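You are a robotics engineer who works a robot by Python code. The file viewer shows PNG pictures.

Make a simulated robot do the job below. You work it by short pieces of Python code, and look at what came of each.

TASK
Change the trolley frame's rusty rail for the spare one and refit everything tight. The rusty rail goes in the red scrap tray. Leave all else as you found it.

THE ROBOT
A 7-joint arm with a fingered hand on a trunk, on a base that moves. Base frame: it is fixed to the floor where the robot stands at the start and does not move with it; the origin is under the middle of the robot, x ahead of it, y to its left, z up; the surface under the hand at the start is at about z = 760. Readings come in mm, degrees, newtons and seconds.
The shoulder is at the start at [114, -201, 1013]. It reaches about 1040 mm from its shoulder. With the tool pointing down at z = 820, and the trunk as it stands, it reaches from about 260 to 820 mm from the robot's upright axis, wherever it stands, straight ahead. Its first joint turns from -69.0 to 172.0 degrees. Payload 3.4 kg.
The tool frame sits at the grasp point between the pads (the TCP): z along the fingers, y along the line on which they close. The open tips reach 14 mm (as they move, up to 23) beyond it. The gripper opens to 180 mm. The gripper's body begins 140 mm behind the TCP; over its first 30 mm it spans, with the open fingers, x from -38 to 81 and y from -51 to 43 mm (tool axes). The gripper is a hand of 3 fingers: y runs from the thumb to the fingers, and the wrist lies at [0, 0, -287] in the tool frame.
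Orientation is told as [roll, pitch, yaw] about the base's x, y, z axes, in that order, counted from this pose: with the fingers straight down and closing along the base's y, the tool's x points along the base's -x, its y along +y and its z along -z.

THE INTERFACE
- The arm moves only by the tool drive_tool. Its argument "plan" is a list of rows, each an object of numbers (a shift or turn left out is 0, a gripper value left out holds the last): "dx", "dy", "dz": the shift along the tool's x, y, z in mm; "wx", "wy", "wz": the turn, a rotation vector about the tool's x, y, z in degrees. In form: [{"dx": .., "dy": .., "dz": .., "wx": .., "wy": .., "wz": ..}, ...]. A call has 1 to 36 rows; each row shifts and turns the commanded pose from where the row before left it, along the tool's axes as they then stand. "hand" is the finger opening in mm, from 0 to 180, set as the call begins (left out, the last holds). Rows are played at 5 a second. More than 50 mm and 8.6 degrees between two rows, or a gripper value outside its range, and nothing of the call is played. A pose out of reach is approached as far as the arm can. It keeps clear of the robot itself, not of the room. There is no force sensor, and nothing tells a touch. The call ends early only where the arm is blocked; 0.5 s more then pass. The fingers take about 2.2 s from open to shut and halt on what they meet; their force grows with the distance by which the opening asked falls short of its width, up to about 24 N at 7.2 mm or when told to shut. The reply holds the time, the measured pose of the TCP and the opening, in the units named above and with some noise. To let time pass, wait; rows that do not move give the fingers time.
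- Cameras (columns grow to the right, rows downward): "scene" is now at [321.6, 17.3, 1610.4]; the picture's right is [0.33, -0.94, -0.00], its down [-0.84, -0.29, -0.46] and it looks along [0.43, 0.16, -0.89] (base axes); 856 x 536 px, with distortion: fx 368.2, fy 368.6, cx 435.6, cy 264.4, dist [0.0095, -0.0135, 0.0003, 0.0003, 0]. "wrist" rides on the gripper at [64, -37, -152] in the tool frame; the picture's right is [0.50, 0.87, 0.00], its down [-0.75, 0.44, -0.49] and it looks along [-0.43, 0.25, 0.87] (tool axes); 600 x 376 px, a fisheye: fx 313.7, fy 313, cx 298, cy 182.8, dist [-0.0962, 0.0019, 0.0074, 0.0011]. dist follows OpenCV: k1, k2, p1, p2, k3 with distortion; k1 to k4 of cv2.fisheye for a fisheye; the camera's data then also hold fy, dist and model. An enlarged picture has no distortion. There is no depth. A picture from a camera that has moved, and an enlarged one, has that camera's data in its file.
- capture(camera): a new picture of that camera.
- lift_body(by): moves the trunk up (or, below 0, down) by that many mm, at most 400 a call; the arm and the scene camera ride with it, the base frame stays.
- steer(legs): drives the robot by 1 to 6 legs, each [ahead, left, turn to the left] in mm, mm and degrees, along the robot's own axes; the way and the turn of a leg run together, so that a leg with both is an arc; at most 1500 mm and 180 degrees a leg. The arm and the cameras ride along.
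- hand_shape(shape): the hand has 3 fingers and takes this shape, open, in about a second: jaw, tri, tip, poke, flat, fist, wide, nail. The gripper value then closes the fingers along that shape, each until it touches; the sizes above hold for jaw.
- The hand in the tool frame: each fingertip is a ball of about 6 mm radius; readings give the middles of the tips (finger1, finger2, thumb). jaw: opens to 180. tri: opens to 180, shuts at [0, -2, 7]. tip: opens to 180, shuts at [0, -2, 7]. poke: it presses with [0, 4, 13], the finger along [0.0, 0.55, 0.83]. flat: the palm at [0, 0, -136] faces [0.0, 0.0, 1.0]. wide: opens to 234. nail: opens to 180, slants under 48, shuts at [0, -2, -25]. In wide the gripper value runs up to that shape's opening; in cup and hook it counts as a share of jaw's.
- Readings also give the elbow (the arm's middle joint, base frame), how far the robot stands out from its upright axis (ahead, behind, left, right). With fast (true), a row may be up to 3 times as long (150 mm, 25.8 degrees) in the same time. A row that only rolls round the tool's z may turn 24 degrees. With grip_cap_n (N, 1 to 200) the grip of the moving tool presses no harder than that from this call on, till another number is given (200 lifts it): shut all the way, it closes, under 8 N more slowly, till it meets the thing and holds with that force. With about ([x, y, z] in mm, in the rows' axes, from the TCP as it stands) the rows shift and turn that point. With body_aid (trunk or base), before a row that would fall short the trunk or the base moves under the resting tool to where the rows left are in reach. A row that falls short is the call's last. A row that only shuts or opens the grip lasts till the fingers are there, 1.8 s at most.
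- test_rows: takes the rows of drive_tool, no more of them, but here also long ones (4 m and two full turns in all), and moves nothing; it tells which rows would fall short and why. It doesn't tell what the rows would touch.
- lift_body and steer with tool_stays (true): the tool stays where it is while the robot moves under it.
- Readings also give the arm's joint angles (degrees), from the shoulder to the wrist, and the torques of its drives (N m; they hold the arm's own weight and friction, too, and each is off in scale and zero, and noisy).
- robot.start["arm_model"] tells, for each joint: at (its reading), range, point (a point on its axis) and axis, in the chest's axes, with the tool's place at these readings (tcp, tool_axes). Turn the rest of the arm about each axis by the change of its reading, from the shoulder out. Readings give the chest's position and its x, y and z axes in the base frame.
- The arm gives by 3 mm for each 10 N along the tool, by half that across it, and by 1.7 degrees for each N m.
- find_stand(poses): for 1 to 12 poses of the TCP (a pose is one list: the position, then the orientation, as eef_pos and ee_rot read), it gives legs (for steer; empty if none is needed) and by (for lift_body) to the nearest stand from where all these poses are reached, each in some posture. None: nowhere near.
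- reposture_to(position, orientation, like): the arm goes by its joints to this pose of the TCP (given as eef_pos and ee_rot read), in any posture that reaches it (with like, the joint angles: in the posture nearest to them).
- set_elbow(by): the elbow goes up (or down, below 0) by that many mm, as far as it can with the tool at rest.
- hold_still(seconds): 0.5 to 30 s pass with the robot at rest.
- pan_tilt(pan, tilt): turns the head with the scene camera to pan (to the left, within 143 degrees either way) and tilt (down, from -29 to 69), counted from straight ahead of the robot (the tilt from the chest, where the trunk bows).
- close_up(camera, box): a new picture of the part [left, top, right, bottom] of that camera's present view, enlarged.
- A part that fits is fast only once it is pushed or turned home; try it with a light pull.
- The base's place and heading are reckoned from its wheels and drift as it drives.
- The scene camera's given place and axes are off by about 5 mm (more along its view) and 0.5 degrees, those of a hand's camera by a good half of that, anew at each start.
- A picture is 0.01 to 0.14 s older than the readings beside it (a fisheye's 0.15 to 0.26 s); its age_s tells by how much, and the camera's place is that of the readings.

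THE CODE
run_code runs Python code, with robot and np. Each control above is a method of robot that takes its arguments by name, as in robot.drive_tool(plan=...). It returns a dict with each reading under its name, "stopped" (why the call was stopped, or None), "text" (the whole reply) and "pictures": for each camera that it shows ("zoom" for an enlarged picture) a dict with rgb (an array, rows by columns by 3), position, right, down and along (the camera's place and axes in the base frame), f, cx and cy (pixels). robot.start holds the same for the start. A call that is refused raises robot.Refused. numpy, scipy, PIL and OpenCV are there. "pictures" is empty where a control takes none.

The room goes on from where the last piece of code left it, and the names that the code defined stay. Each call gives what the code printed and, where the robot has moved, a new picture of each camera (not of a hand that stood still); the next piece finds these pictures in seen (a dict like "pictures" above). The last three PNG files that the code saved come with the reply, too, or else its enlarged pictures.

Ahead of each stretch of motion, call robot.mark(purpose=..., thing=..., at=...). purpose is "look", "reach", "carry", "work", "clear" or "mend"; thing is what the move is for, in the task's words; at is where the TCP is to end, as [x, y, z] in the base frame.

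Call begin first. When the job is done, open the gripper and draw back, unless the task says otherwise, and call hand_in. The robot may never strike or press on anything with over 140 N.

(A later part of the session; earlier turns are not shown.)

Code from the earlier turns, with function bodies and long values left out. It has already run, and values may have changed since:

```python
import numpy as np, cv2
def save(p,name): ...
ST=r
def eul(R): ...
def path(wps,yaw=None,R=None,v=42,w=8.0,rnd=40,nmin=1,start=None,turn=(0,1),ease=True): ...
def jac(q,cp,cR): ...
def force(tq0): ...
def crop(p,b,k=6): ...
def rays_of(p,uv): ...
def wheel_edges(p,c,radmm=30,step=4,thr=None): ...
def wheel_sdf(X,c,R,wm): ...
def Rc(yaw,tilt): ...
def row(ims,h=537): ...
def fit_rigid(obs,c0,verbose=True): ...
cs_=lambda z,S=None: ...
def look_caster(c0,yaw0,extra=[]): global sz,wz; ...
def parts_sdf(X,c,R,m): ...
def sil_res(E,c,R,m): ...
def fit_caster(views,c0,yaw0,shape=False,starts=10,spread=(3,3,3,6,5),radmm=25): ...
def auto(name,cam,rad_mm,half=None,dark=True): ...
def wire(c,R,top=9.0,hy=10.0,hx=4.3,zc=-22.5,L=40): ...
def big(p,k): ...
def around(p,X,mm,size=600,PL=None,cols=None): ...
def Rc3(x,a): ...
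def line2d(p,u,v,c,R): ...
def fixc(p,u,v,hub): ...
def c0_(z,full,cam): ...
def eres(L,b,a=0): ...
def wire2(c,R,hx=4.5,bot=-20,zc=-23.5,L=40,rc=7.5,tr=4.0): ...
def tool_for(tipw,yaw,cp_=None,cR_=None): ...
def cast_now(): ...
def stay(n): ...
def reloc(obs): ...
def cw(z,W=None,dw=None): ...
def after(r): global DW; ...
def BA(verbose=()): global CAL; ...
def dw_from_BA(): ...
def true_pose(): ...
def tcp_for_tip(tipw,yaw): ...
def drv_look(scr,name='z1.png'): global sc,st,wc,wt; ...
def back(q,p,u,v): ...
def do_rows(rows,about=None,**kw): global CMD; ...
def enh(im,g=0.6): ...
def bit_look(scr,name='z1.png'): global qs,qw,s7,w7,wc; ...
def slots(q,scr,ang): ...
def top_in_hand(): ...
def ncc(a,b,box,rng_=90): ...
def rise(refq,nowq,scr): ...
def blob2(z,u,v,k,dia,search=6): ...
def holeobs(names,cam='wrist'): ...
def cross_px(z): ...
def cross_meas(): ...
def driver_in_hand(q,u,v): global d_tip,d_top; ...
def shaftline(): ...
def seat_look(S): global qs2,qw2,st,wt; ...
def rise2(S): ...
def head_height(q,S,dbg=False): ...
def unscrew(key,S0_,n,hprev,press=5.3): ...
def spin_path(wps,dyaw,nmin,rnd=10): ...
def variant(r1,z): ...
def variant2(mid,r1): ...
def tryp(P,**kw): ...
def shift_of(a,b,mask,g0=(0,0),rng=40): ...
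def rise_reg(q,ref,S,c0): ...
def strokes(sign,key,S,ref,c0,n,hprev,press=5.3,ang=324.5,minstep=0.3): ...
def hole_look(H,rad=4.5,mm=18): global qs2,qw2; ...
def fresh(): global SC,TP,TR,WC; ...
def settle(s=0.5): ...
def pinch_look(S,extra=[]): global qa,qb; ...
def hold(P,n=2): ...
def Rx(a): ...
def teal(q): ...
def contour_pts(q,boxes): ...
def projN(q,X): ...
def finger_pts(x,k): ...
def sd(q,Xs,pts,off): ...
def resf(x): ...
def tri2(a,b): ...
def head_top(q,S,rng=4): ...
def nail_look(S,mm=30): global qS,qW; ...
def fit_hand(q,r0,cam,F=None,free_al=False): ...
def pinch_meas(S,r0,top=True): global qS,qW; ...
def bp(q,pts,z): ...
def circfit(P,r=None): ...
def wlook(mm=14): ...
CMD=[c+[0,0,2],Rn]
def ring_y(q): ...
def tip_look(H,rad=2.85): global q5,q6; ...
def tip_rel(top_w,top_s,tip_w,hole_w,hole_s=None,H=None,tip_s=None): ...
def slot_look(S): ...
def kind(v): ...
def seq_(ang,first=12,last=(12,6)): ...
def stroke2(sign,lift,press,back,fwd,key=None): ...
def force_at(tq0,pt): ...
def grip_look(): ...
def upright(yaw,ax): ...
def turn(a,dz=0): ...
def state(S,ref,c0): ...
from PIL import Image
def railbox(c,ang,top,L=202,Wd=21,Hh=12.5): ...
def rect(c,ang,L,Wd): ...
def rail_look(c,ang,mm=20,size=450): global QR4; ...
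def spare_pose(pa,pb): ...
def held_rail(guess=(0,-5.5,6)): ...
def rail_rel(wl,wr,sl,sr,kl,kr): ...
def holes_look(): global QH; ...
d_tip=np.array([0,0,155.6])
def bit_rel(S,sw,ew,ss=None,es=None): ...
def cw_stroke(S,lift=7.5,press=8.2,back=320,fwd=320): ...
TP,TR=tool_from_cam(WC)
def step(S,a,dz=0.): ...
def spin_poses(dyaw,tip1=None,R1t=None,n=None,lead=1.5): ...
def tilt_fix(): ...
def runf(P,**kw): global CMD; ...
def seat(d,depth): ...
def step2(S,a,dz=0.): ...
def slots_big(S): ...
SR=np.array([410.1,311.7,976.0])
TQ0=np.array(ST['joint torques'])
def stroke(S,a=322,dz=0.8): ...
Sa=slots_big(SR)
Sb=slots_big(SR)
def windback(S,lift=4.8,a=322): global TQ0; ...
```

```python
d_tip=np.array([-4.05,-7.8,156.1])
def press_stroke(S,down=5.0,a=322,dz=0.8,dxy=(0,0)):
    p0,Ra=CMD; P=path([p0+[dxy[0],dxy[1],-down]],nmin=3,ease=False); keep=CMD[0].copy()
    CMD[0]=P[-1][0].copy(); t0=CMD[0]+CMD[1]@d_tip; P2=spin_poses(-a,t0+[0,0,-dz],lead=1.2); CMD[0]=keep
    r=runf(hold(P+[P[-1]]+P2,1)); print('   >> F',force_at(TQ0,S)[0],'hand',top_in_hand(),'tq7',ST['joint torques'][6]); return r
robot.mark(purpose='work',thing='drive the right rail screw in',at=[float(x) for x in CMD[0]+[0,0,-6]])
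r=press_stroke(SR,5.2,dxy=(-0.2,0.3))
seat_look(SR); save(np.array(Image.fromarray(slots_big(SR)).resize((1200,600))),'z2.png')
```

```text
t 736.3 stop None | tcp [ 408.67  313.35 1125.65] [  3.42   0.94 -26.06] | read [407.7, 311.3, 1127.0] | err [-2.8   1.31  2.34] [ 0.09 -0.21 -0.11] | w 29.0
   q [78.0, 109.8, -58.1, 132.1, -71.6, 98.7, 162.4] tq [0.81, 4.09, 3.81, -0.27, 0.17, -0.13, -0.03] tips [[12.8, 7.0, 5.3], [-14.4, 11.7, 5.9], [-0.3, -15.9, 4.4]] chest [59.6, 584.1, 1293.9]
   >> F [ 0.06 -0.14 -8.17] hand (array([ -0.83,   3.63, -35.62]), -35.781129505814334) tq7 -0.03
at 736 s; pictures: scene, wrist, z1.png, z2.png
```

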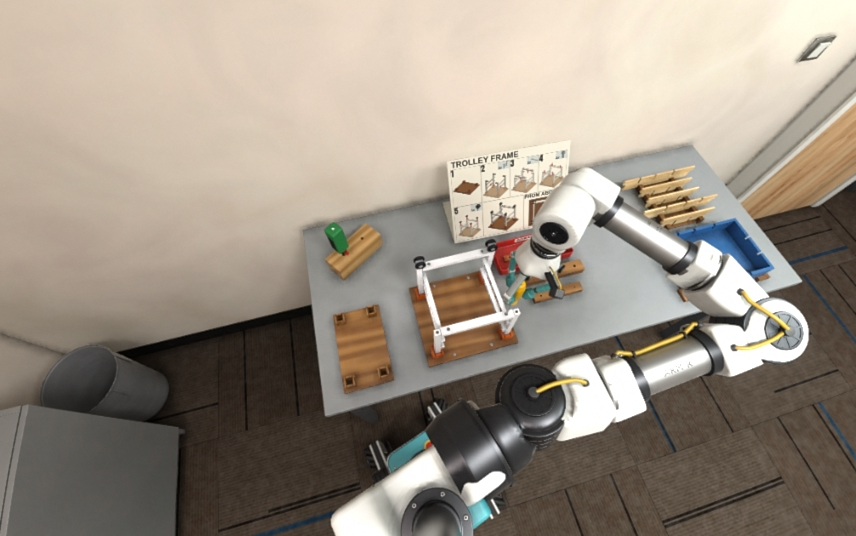

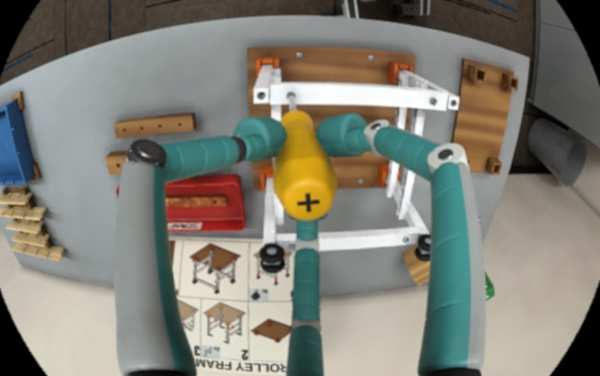

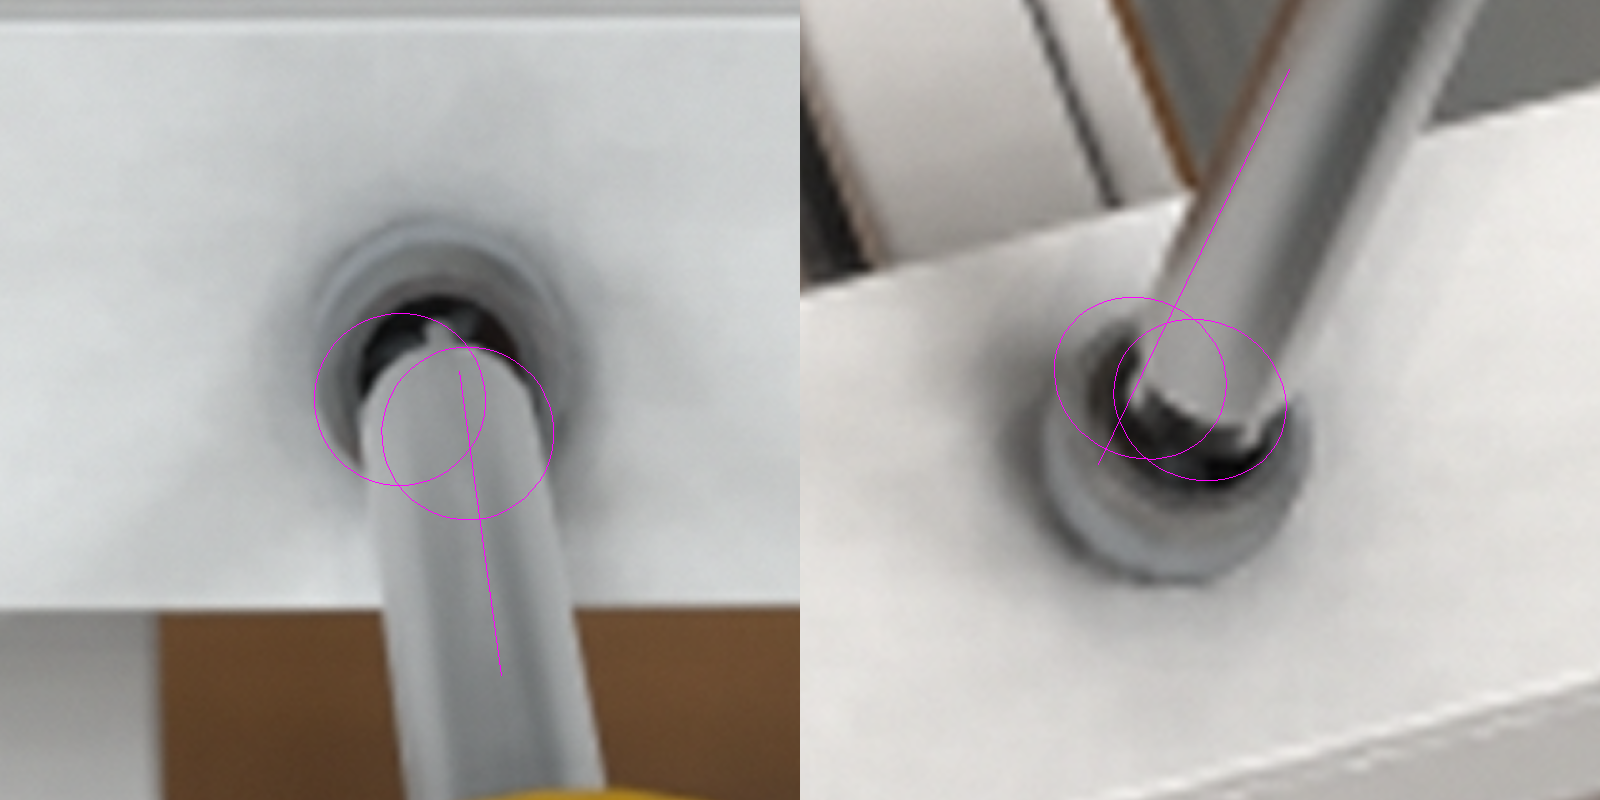

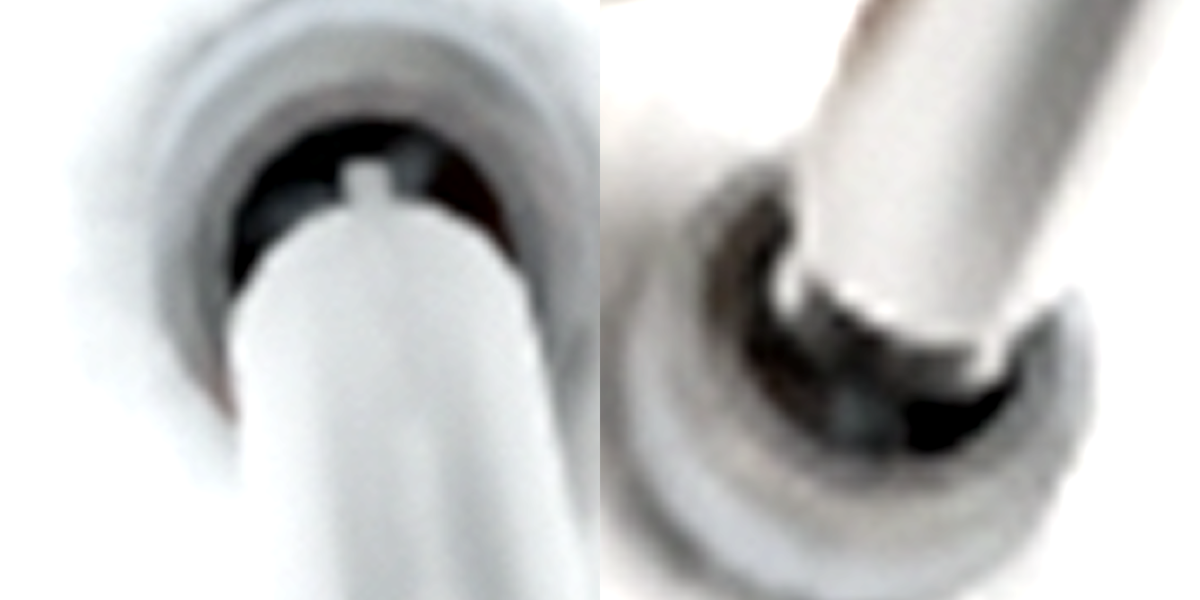

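```python
SR=np.array([410.1,311.7,974.8]); TOT=700
robot.mark(purpose='work',thing='wind the screwdriver back on the right rail screw',at=[float(x) for x in CMD[0]+[0,0,5]])
r=windback(SR,5.2)
save(np.array(Image.fromarray(slots_big(SR)).resize((1200,600))),'z2.png'); print(top_in_hand())
```

```text
t 740.6 stop None | tcp [ 408.2   313.55 1128.14] [  3.09   0.99 -63.93] | read [406.2, 312.6, 1128.1] | err [-3.09  0.5  -0.37] [-0.24 -0.17  0.02] | w 28.9
   q [94.5, 106.5, -68.8, 133.8, -73.9, 105.1, -155.6] tq [3.81, -0.67, 5.73, -1.26, 0.95, -0.2, -0.13] tips [[12.8, 7.0, 5.3], [-14.4, 11.7, 5.9], [-0.3, -15.9, 4.4]] chest [60.8, 582.5, 1291.7]
   >> F [-0.3   0.35 -0.45]
(array([ -0.67,   2.5 , -35.36]), -34.62630040937701)
at 741 s; pictures: scene, wrist, z1.png, z2.png
```

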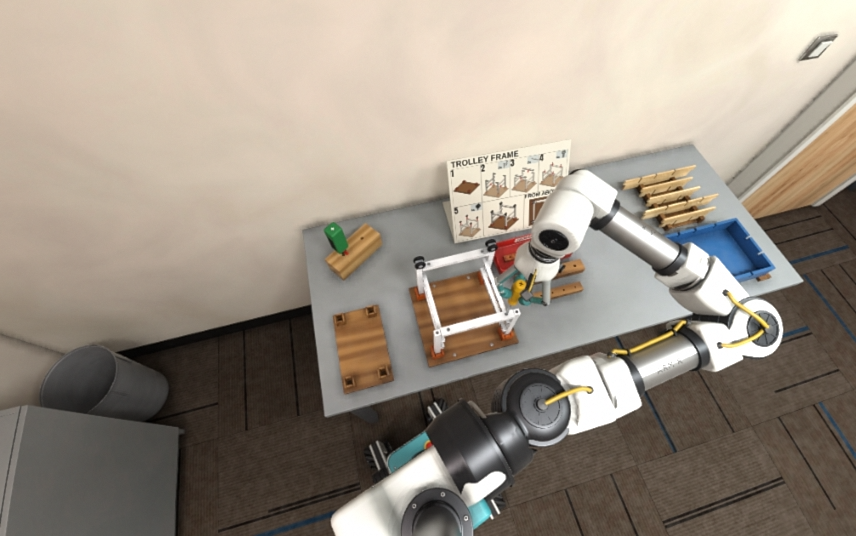

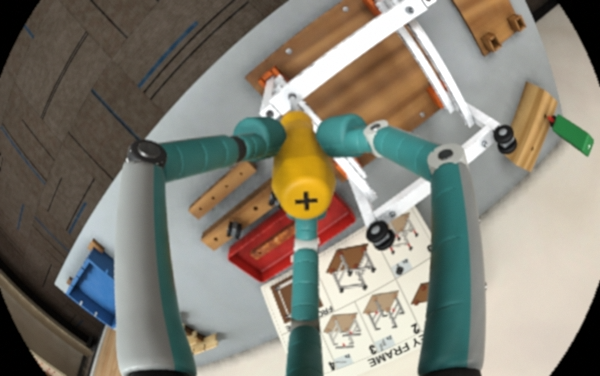

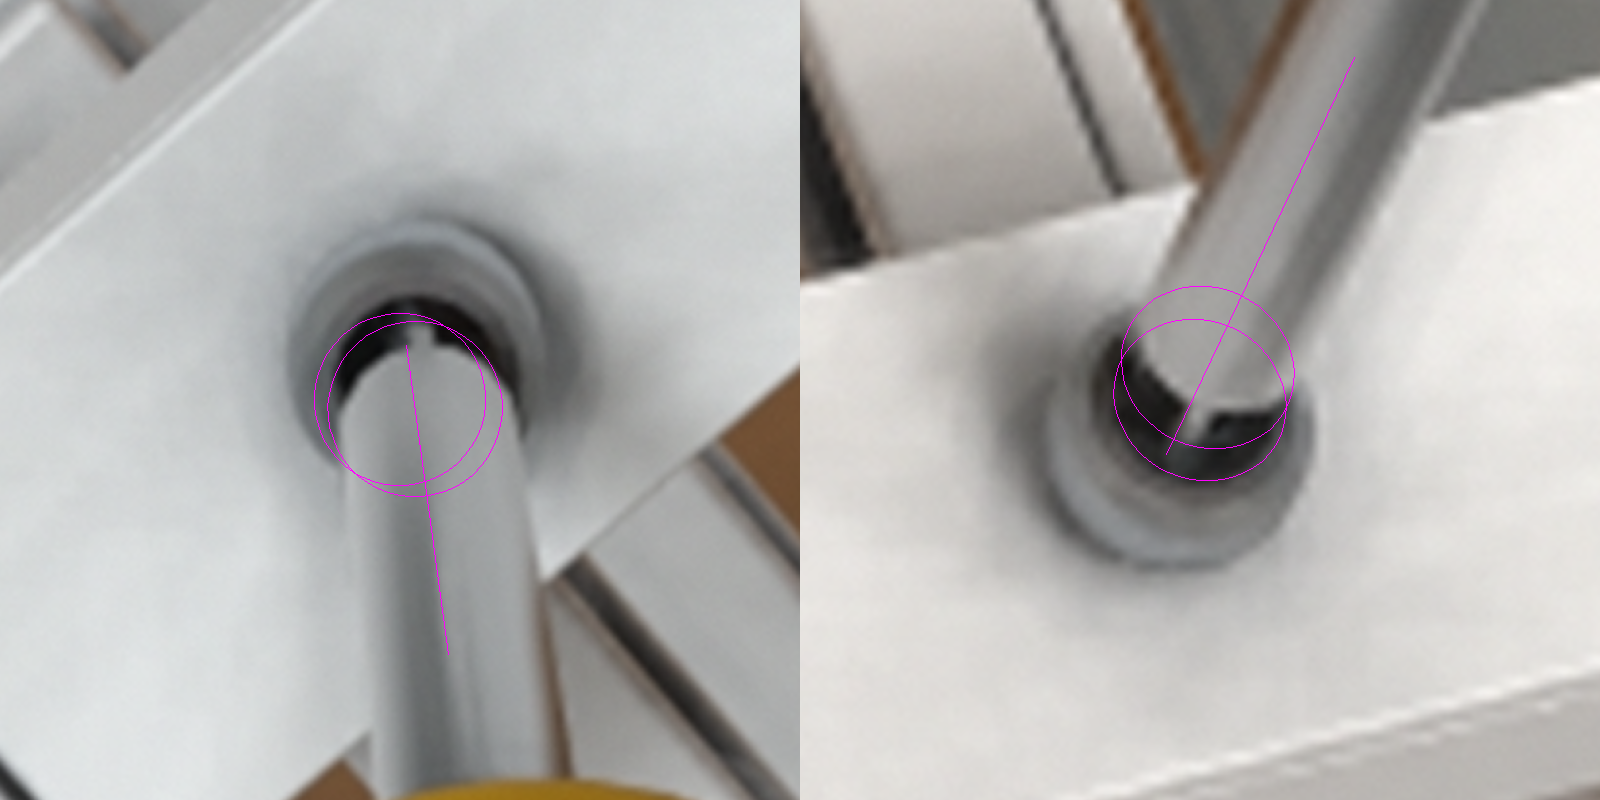

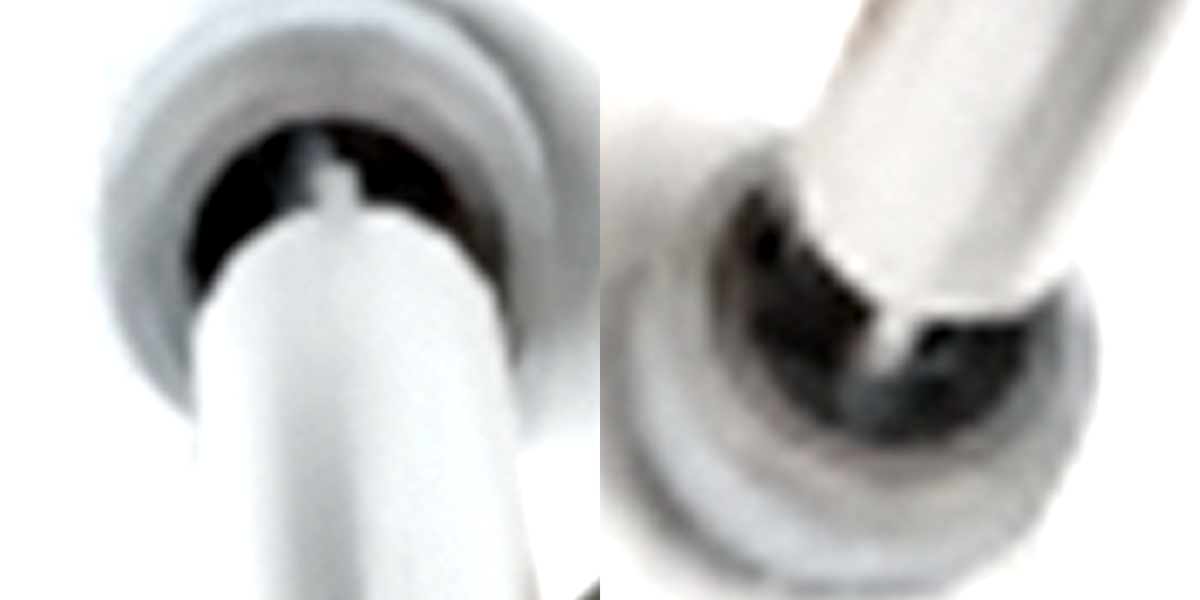

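```python
robot.mark(purpose='work',thing='drive the right rail screw in',at=[float(x) for x in CMD[0]+[0,0,-6]])
r=press_stroke(SR,5.2); SR[2]-=0.67
Sa=slots_big(SR)
F=force_at(TQ0,SR)[0]
if r is not None and -12<F[2]<-5 and np.hypot(F[0],F[1])<1.5:
    robot.mark(purpose='work',thing='wind the screwdriver back on the right rail screw',at=[float(x) for x in CMD[0]+[0,0,5]])
    r=windback(SR,5.3)
else: seat_look(SR)
Sb=slots_big(SR); save(np.vstack([np.array(Image.fromarray(x).resize((1200,600))) for x in (Sa,Sb)]),'z2.png'); print(top_in_hand())
```

```text
t 745.1 stop None | tcp [ 408.02  311.43 1124.13] [  3.28   0.94 -26.13] | read [406.8, 310.8, 1125.0] | err [-3.45 -0.61  1.63] [-0.05 -0.21 -0.19] | w 29.2
   q [77.4, 109.9, -57.6, 132.3, -71.5, 98.5, 162.7] tq [0.52, 4.29, 3.73, -0.52, 0.14, -0.17, -0.04] tips [[12.8, 7.0, 5.3], [-14.4, 11.7, 5.9], [-0.3, -15.9, 4.4]] chest [58.2, 583.1, 1293.4]
   >> F [ 0.18 -0.11 -8.25] hand (array([ -0.47,   3.26, -36.1 ]), -35.987910226292215) tq7 -0.04
t 749.5 stop None | tcp [ 408.2   311.8  1125.52] [  3.23   1.01 -64.06] | read [406.0, 313.8, 1126.1] | err [-3.08 -1.25 -2.29] [-0.11 -0.14 -0.12] | w 29.1
   q [94.6, 106.6, -68.9, 133.9, -73.9, 105.0, -155.6] tq [3.17, -0.29, 5.51, -2.01, 0.87, -0.34, -0.11] tips [[12.8, 7.0, 5.3], [-14.4, 11.7, 5.9], [-0.3, -15.9, 4.4]] chest [61.0, 583.1, 1290.9]
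   >> F [ 0.02  0.49 -0.83]
(array([ -0.48,   2.4 , -35.7 ]), -35.08881864837088)
at 750 s; pictures: scene, wrist, z1.png, z2.png
```

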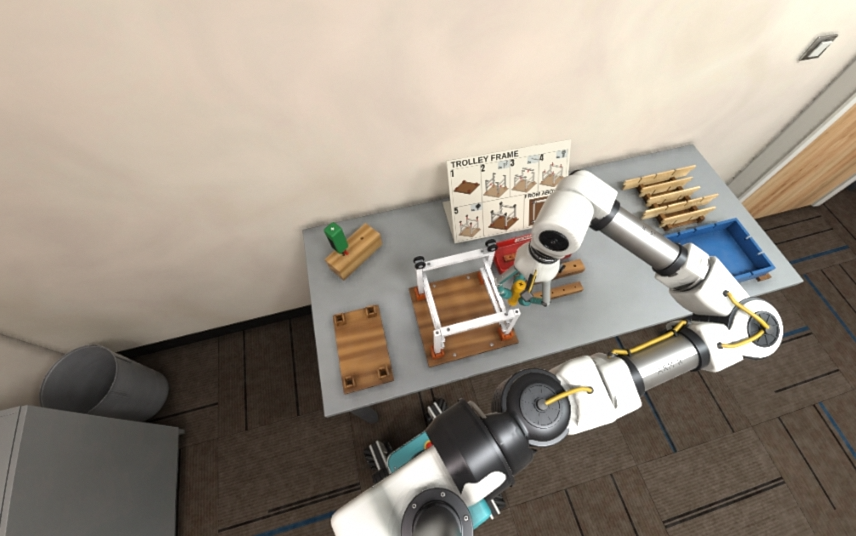

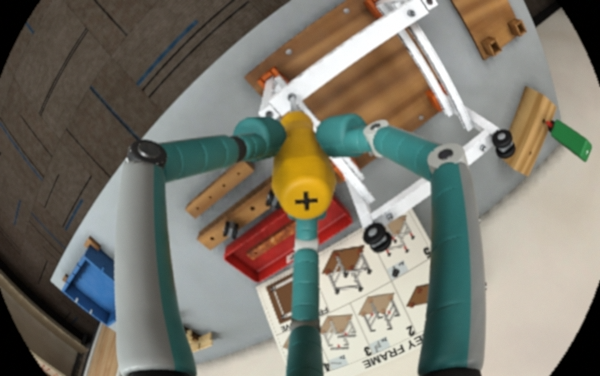

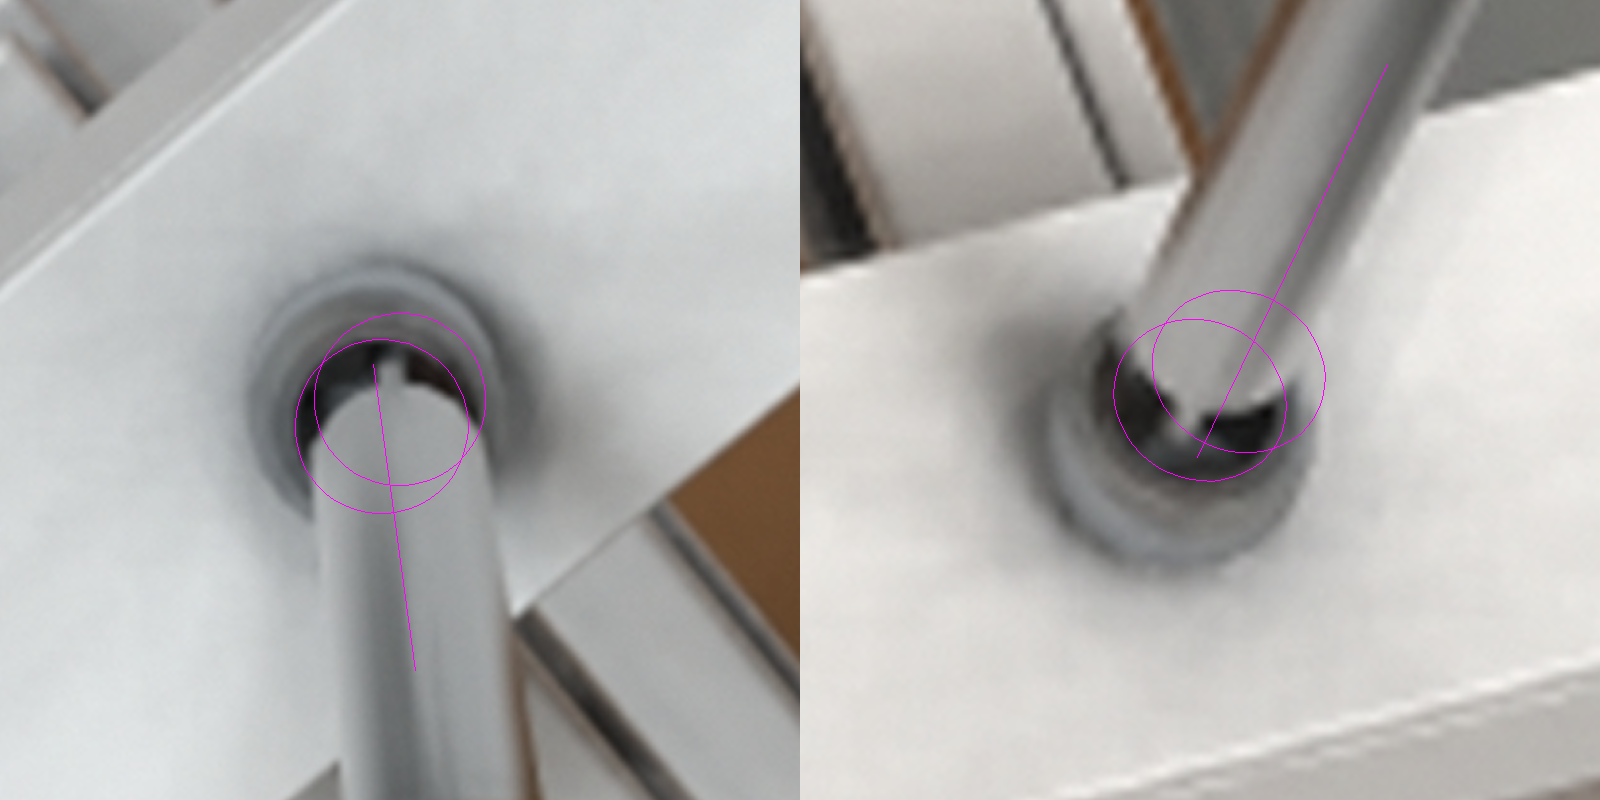

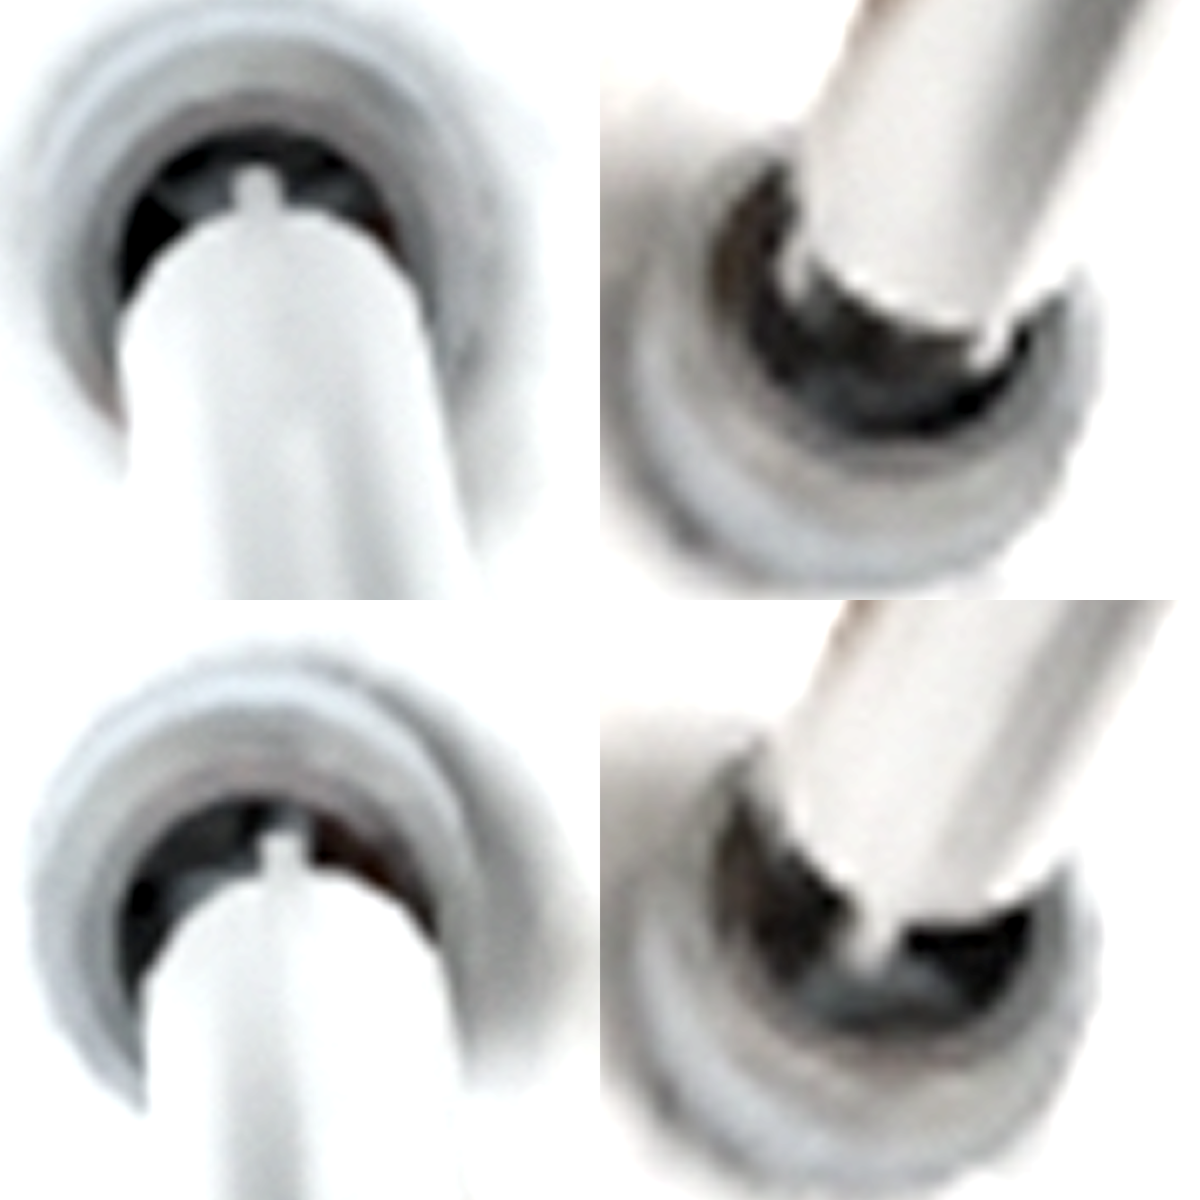

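```python
def cycle(S,down=5.3,lift=5.3,dxy=(0,0)):
    robot.mark(purpose='work',thing='drive the right rail screw in',at=[float(x) for x in CMD[0]+[0,0,-6]])
    r=press_stroke(S,down,dxy=dxy); S[2]-=0.67
    Sa=slots_big(S); F=force_at(TQ0,S)[0]
    if r is not None and -13<F[2]<-5 and np.hypot(F[0],F[1])<1.5:
        robot.mark(purpose='work',thing='wind the screwdriver back on the right rail screw',at=[float(x) for x in CMD[0]+[0,0,lift]])
        r=windback(S,lift)
    else: seat_look(S)
    Sb=slots_big(S); save(np.vstack([np.array(Image.fromarray(x).resize((1200,600))) for x in (Sa,Sb)]),'z2.png'); print(top_in_hand())
cycle(SR,dxy=(0,-0.35))
```

```text
t 754.2 stop None | tcp [ 405.91  312.92 1125.67] [  3.09   0.95 -25.89] | read [405.5, 311.8, 1125.6] | err [-5.56  1.23  3.96] [-0.25 -0.2   0.06] | w 29.4
   q [78.2, 109.7, -59.0, 132.6, -72.1, 98.4, 162.8] tq [0.5, 4.29, 3.19, -0.24, 0.17, -0.21, -0.08] tips [[12.8, 7.0, 5.3], [-14.4, 11.7, 5.9], [-0.3, -15.9, 4.4]] chest [58.4, 583.1, 1296.2]
   >> F [  0.05   0.22 -10.04] hand (array([ -0.62,   3.01, -36.41]), -35.096481187736686) tq7 -0.08
t 758.5 stop None | tcp [ 407.84  313.77 1125.32] [  3.22   1.   -64.16] | read [406.8, 311.4, 1126.2] | err [-3.45  1.07 -1.69] [-0.11 -0.15 -0.22] | w 29.0
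   q [94.3, 107.0, -69.8, 134.1, -74.5, 104.1, -155.7] tq [3.42, -1.11, 5.46, -1.9, 0.88, -0.2, -0.15] tips [[12.8, 7.0, 5.3], [-14.4, 11.7, 5.9], [-0.3, -15.9, 4.4]] chest [60.1, 582.8, 1295.9]
   >> F [-0.17  0.26 -0.74]
(array([ -0.53,   2.59, -35.85]), -34.89445016611246)
at 759 s; pictures: scene, wrist, z1.png, z2.png
```

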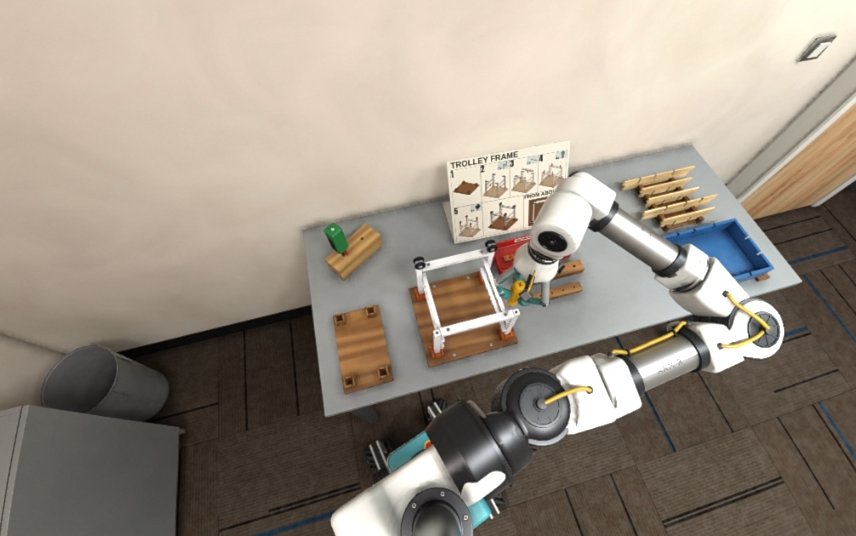

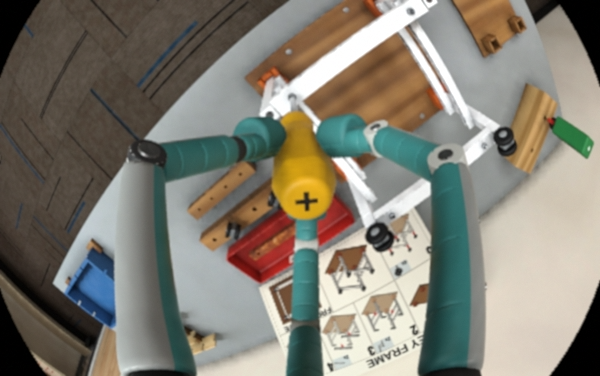

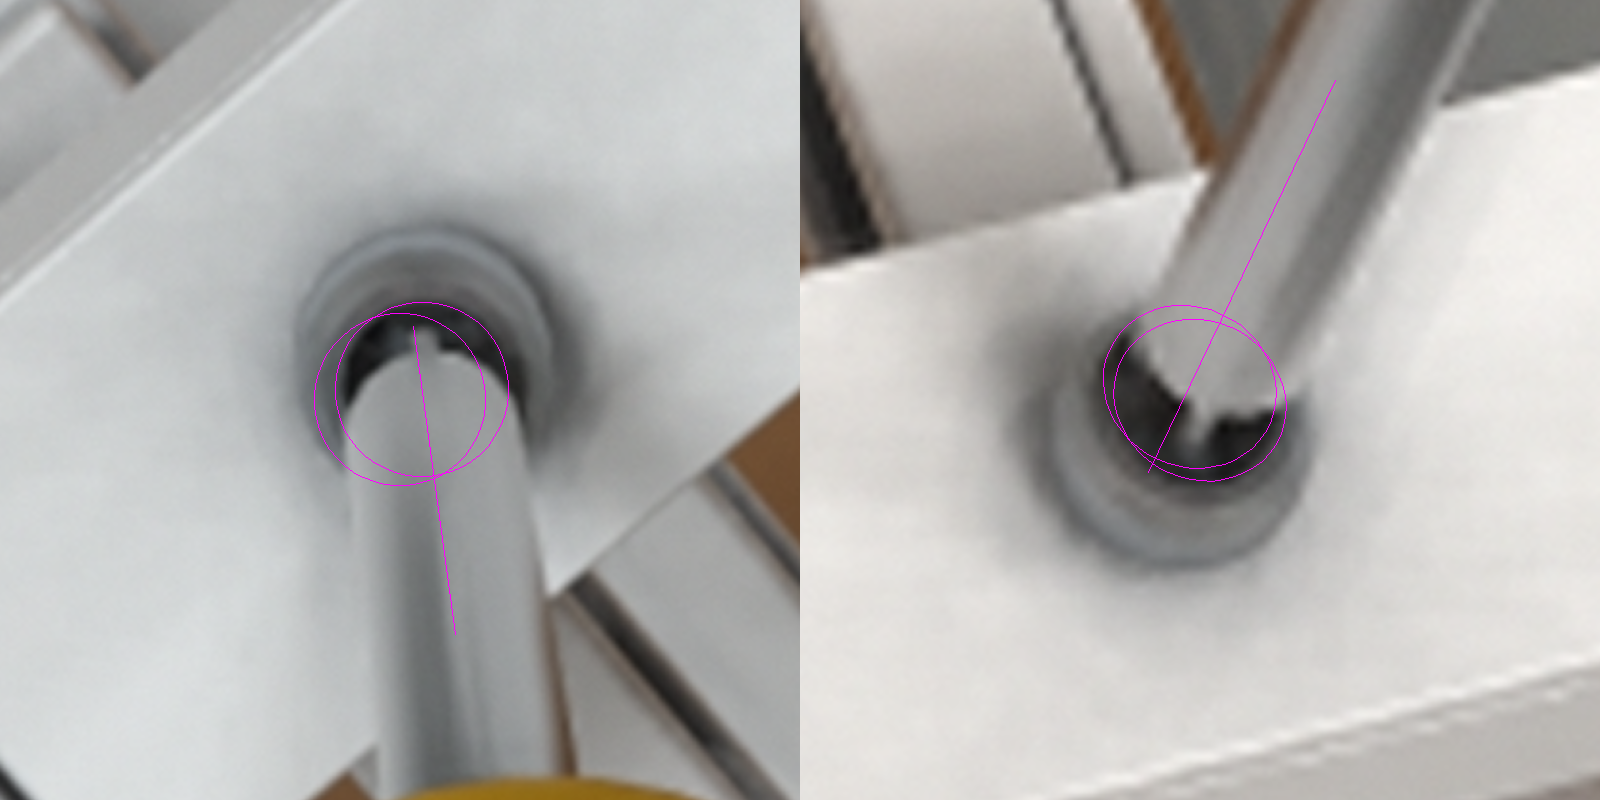

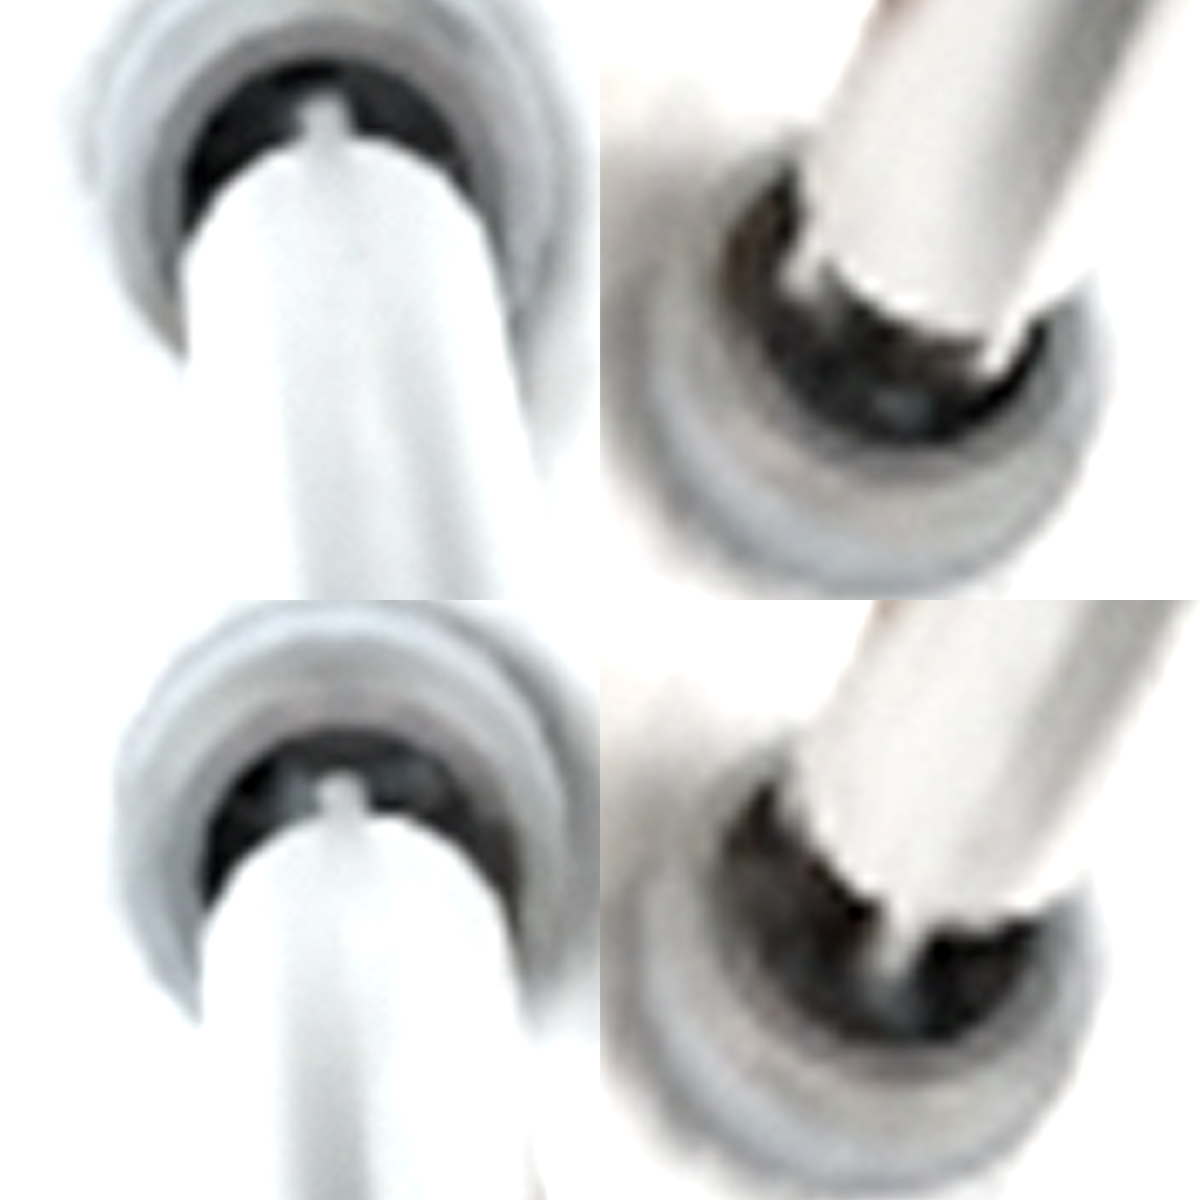

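```python
cycle(SR,down=5.3,lift=5.3)
```

```text
t 763.0 stop None | tcp [ 406.76  312.09 1123.78] [  3.17   0.91 -26.1 ] | read [405.4, 311.5, 1124.2] | err [-4.71  0.4   2.88] [-0.16 -0.24 -0.15] | w 29.4
   q [77.7, 110.2, -58.6, 132.6, -71.9, 98.1, 162.5] tq [0.44, 4.37, 3.6, -0.4, 0.23, -0.15, -0.05] tips [[12.8, 7.0, 5.3], [-14.4, 11.7, 5.9], [-0.3, -15.9, 4.4]] chest [59.6, 583.5, 1294.7]
   >> F [-0.02  0.03 -8.55] hand (array([ -0.41,   3.1 , -36.66]), -35.563124907695496) tq7 -0.05
t 767.3 stop None | tcp [ 408.18  313.   1124.15] [  3.23   1.17 -64.13] | read [406.4, 312.4, 1126.0] | err [-3.1   0.3  -2.06] [-0.11  0.01 -0.19] | w 28.7
   q [94.9, 107.0, -70.6, 134.2, -74.8, 104.0, -155.7] tq [3.08, -1.28, 5.56, -1.9, 0.89, -0.2, -0.11] tips [[12.8, 7.0, 5.3], [-14.4, 11.7, 5.9], [-0.3, -15.9, 4.4]] chest [60.7, 581.6, 1296.1]
   >> F [-0.18  0.27 -0.65]
(array([ -0.39,   2.7 , -36.21]), -35.12016918353844)
at 767 s; pictures: scene, wrist, z1.png, z2.png
```

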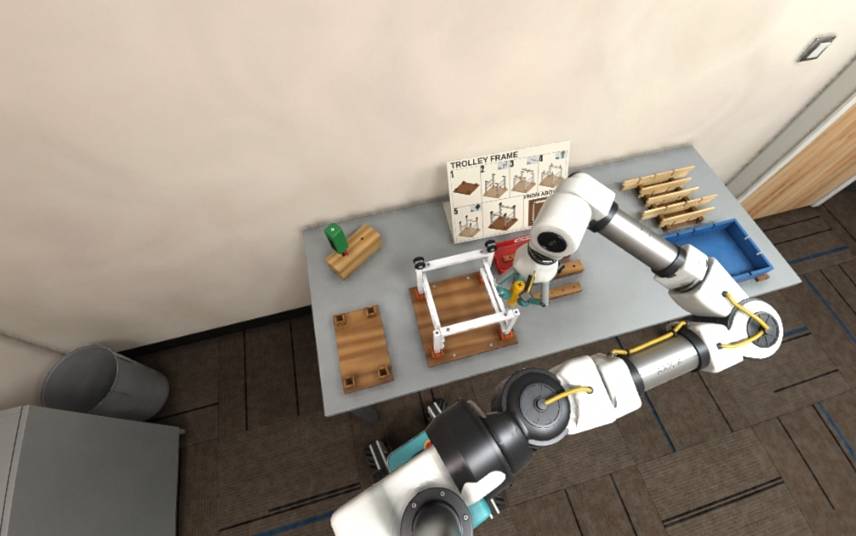

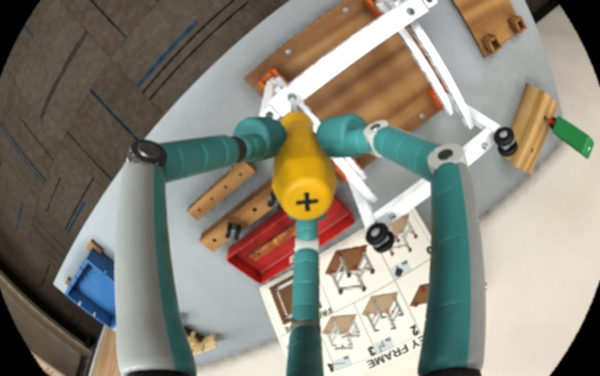

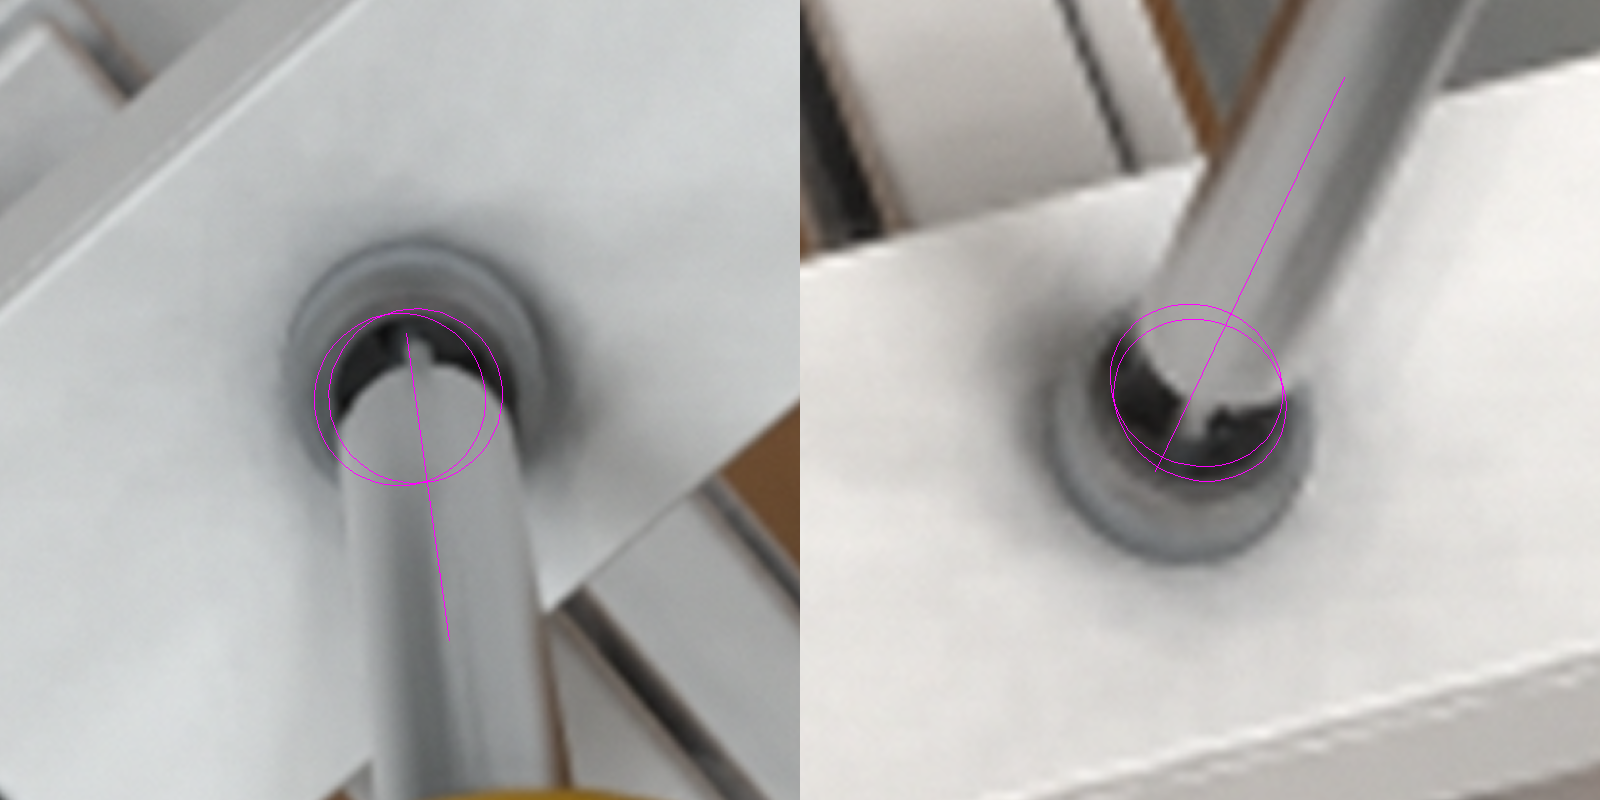

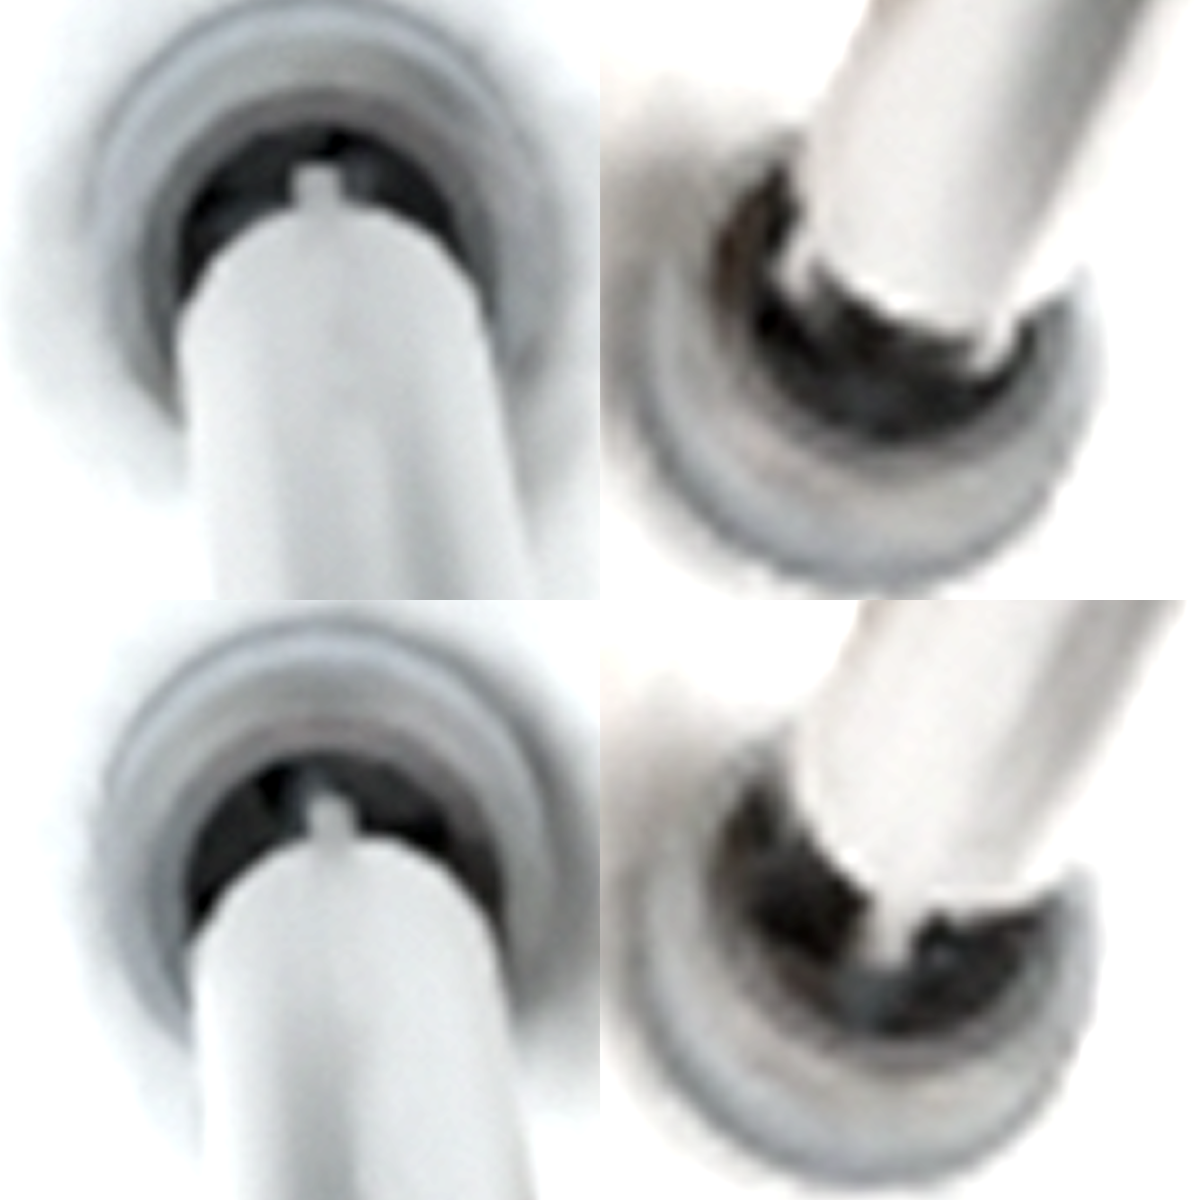

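```python
robot.mark(purpose='work',thing='tighten the right rail screw',at=[float(x) for x in CMD[0]+[0,0,-7.5]])
r=press_stroke(SR,7.0,a=180,dz=0.5); SR[2]-=0.4
seat_look(SR); Sa=slots_big(SR); save(np.array(Image.fromarray(Sa).resize((1200,600))),'z2.png'); print(ST['joint torques'],eul(TR),eul(CMD[1]))
```

```text
t 770.6 stop None | tcp [ 409.27  314.87 1122.5 ] [  3.37   0.94 115.78] | read [409.4, 313.6, 1123.9] | err [-5.14  2.64  3.8 ] [ 0.04 -0.21 -0.27] | w 29.7
   q [87.3, 100.6, -66.2, 131.3, -75.2, 108.3, 27.9] tq [2.43, 0.84, 1.87, -0.03, -0.08, -0.15, -0.06] tips [[12.8, 7.0, 5.3], [-14.4, 11.7, 5.9], [-0.3, -15.9, 4.4]] chest [58.2, 585.6, 1297.0]
   >> F [ -0.5   -0.53 -14.38] hand (array([ -1.98,   2.94, -36.65]), -35.66457951535076) tq7 -0.06
[2.43, 0.84, 1.87, -0.03, -0.08, -0.15, -0.06] [  3.37   0.94 115.78] [  3.34   1.15 116.05]
at 771 s; pictures: scene, wrist, z1.png, z2.png
```

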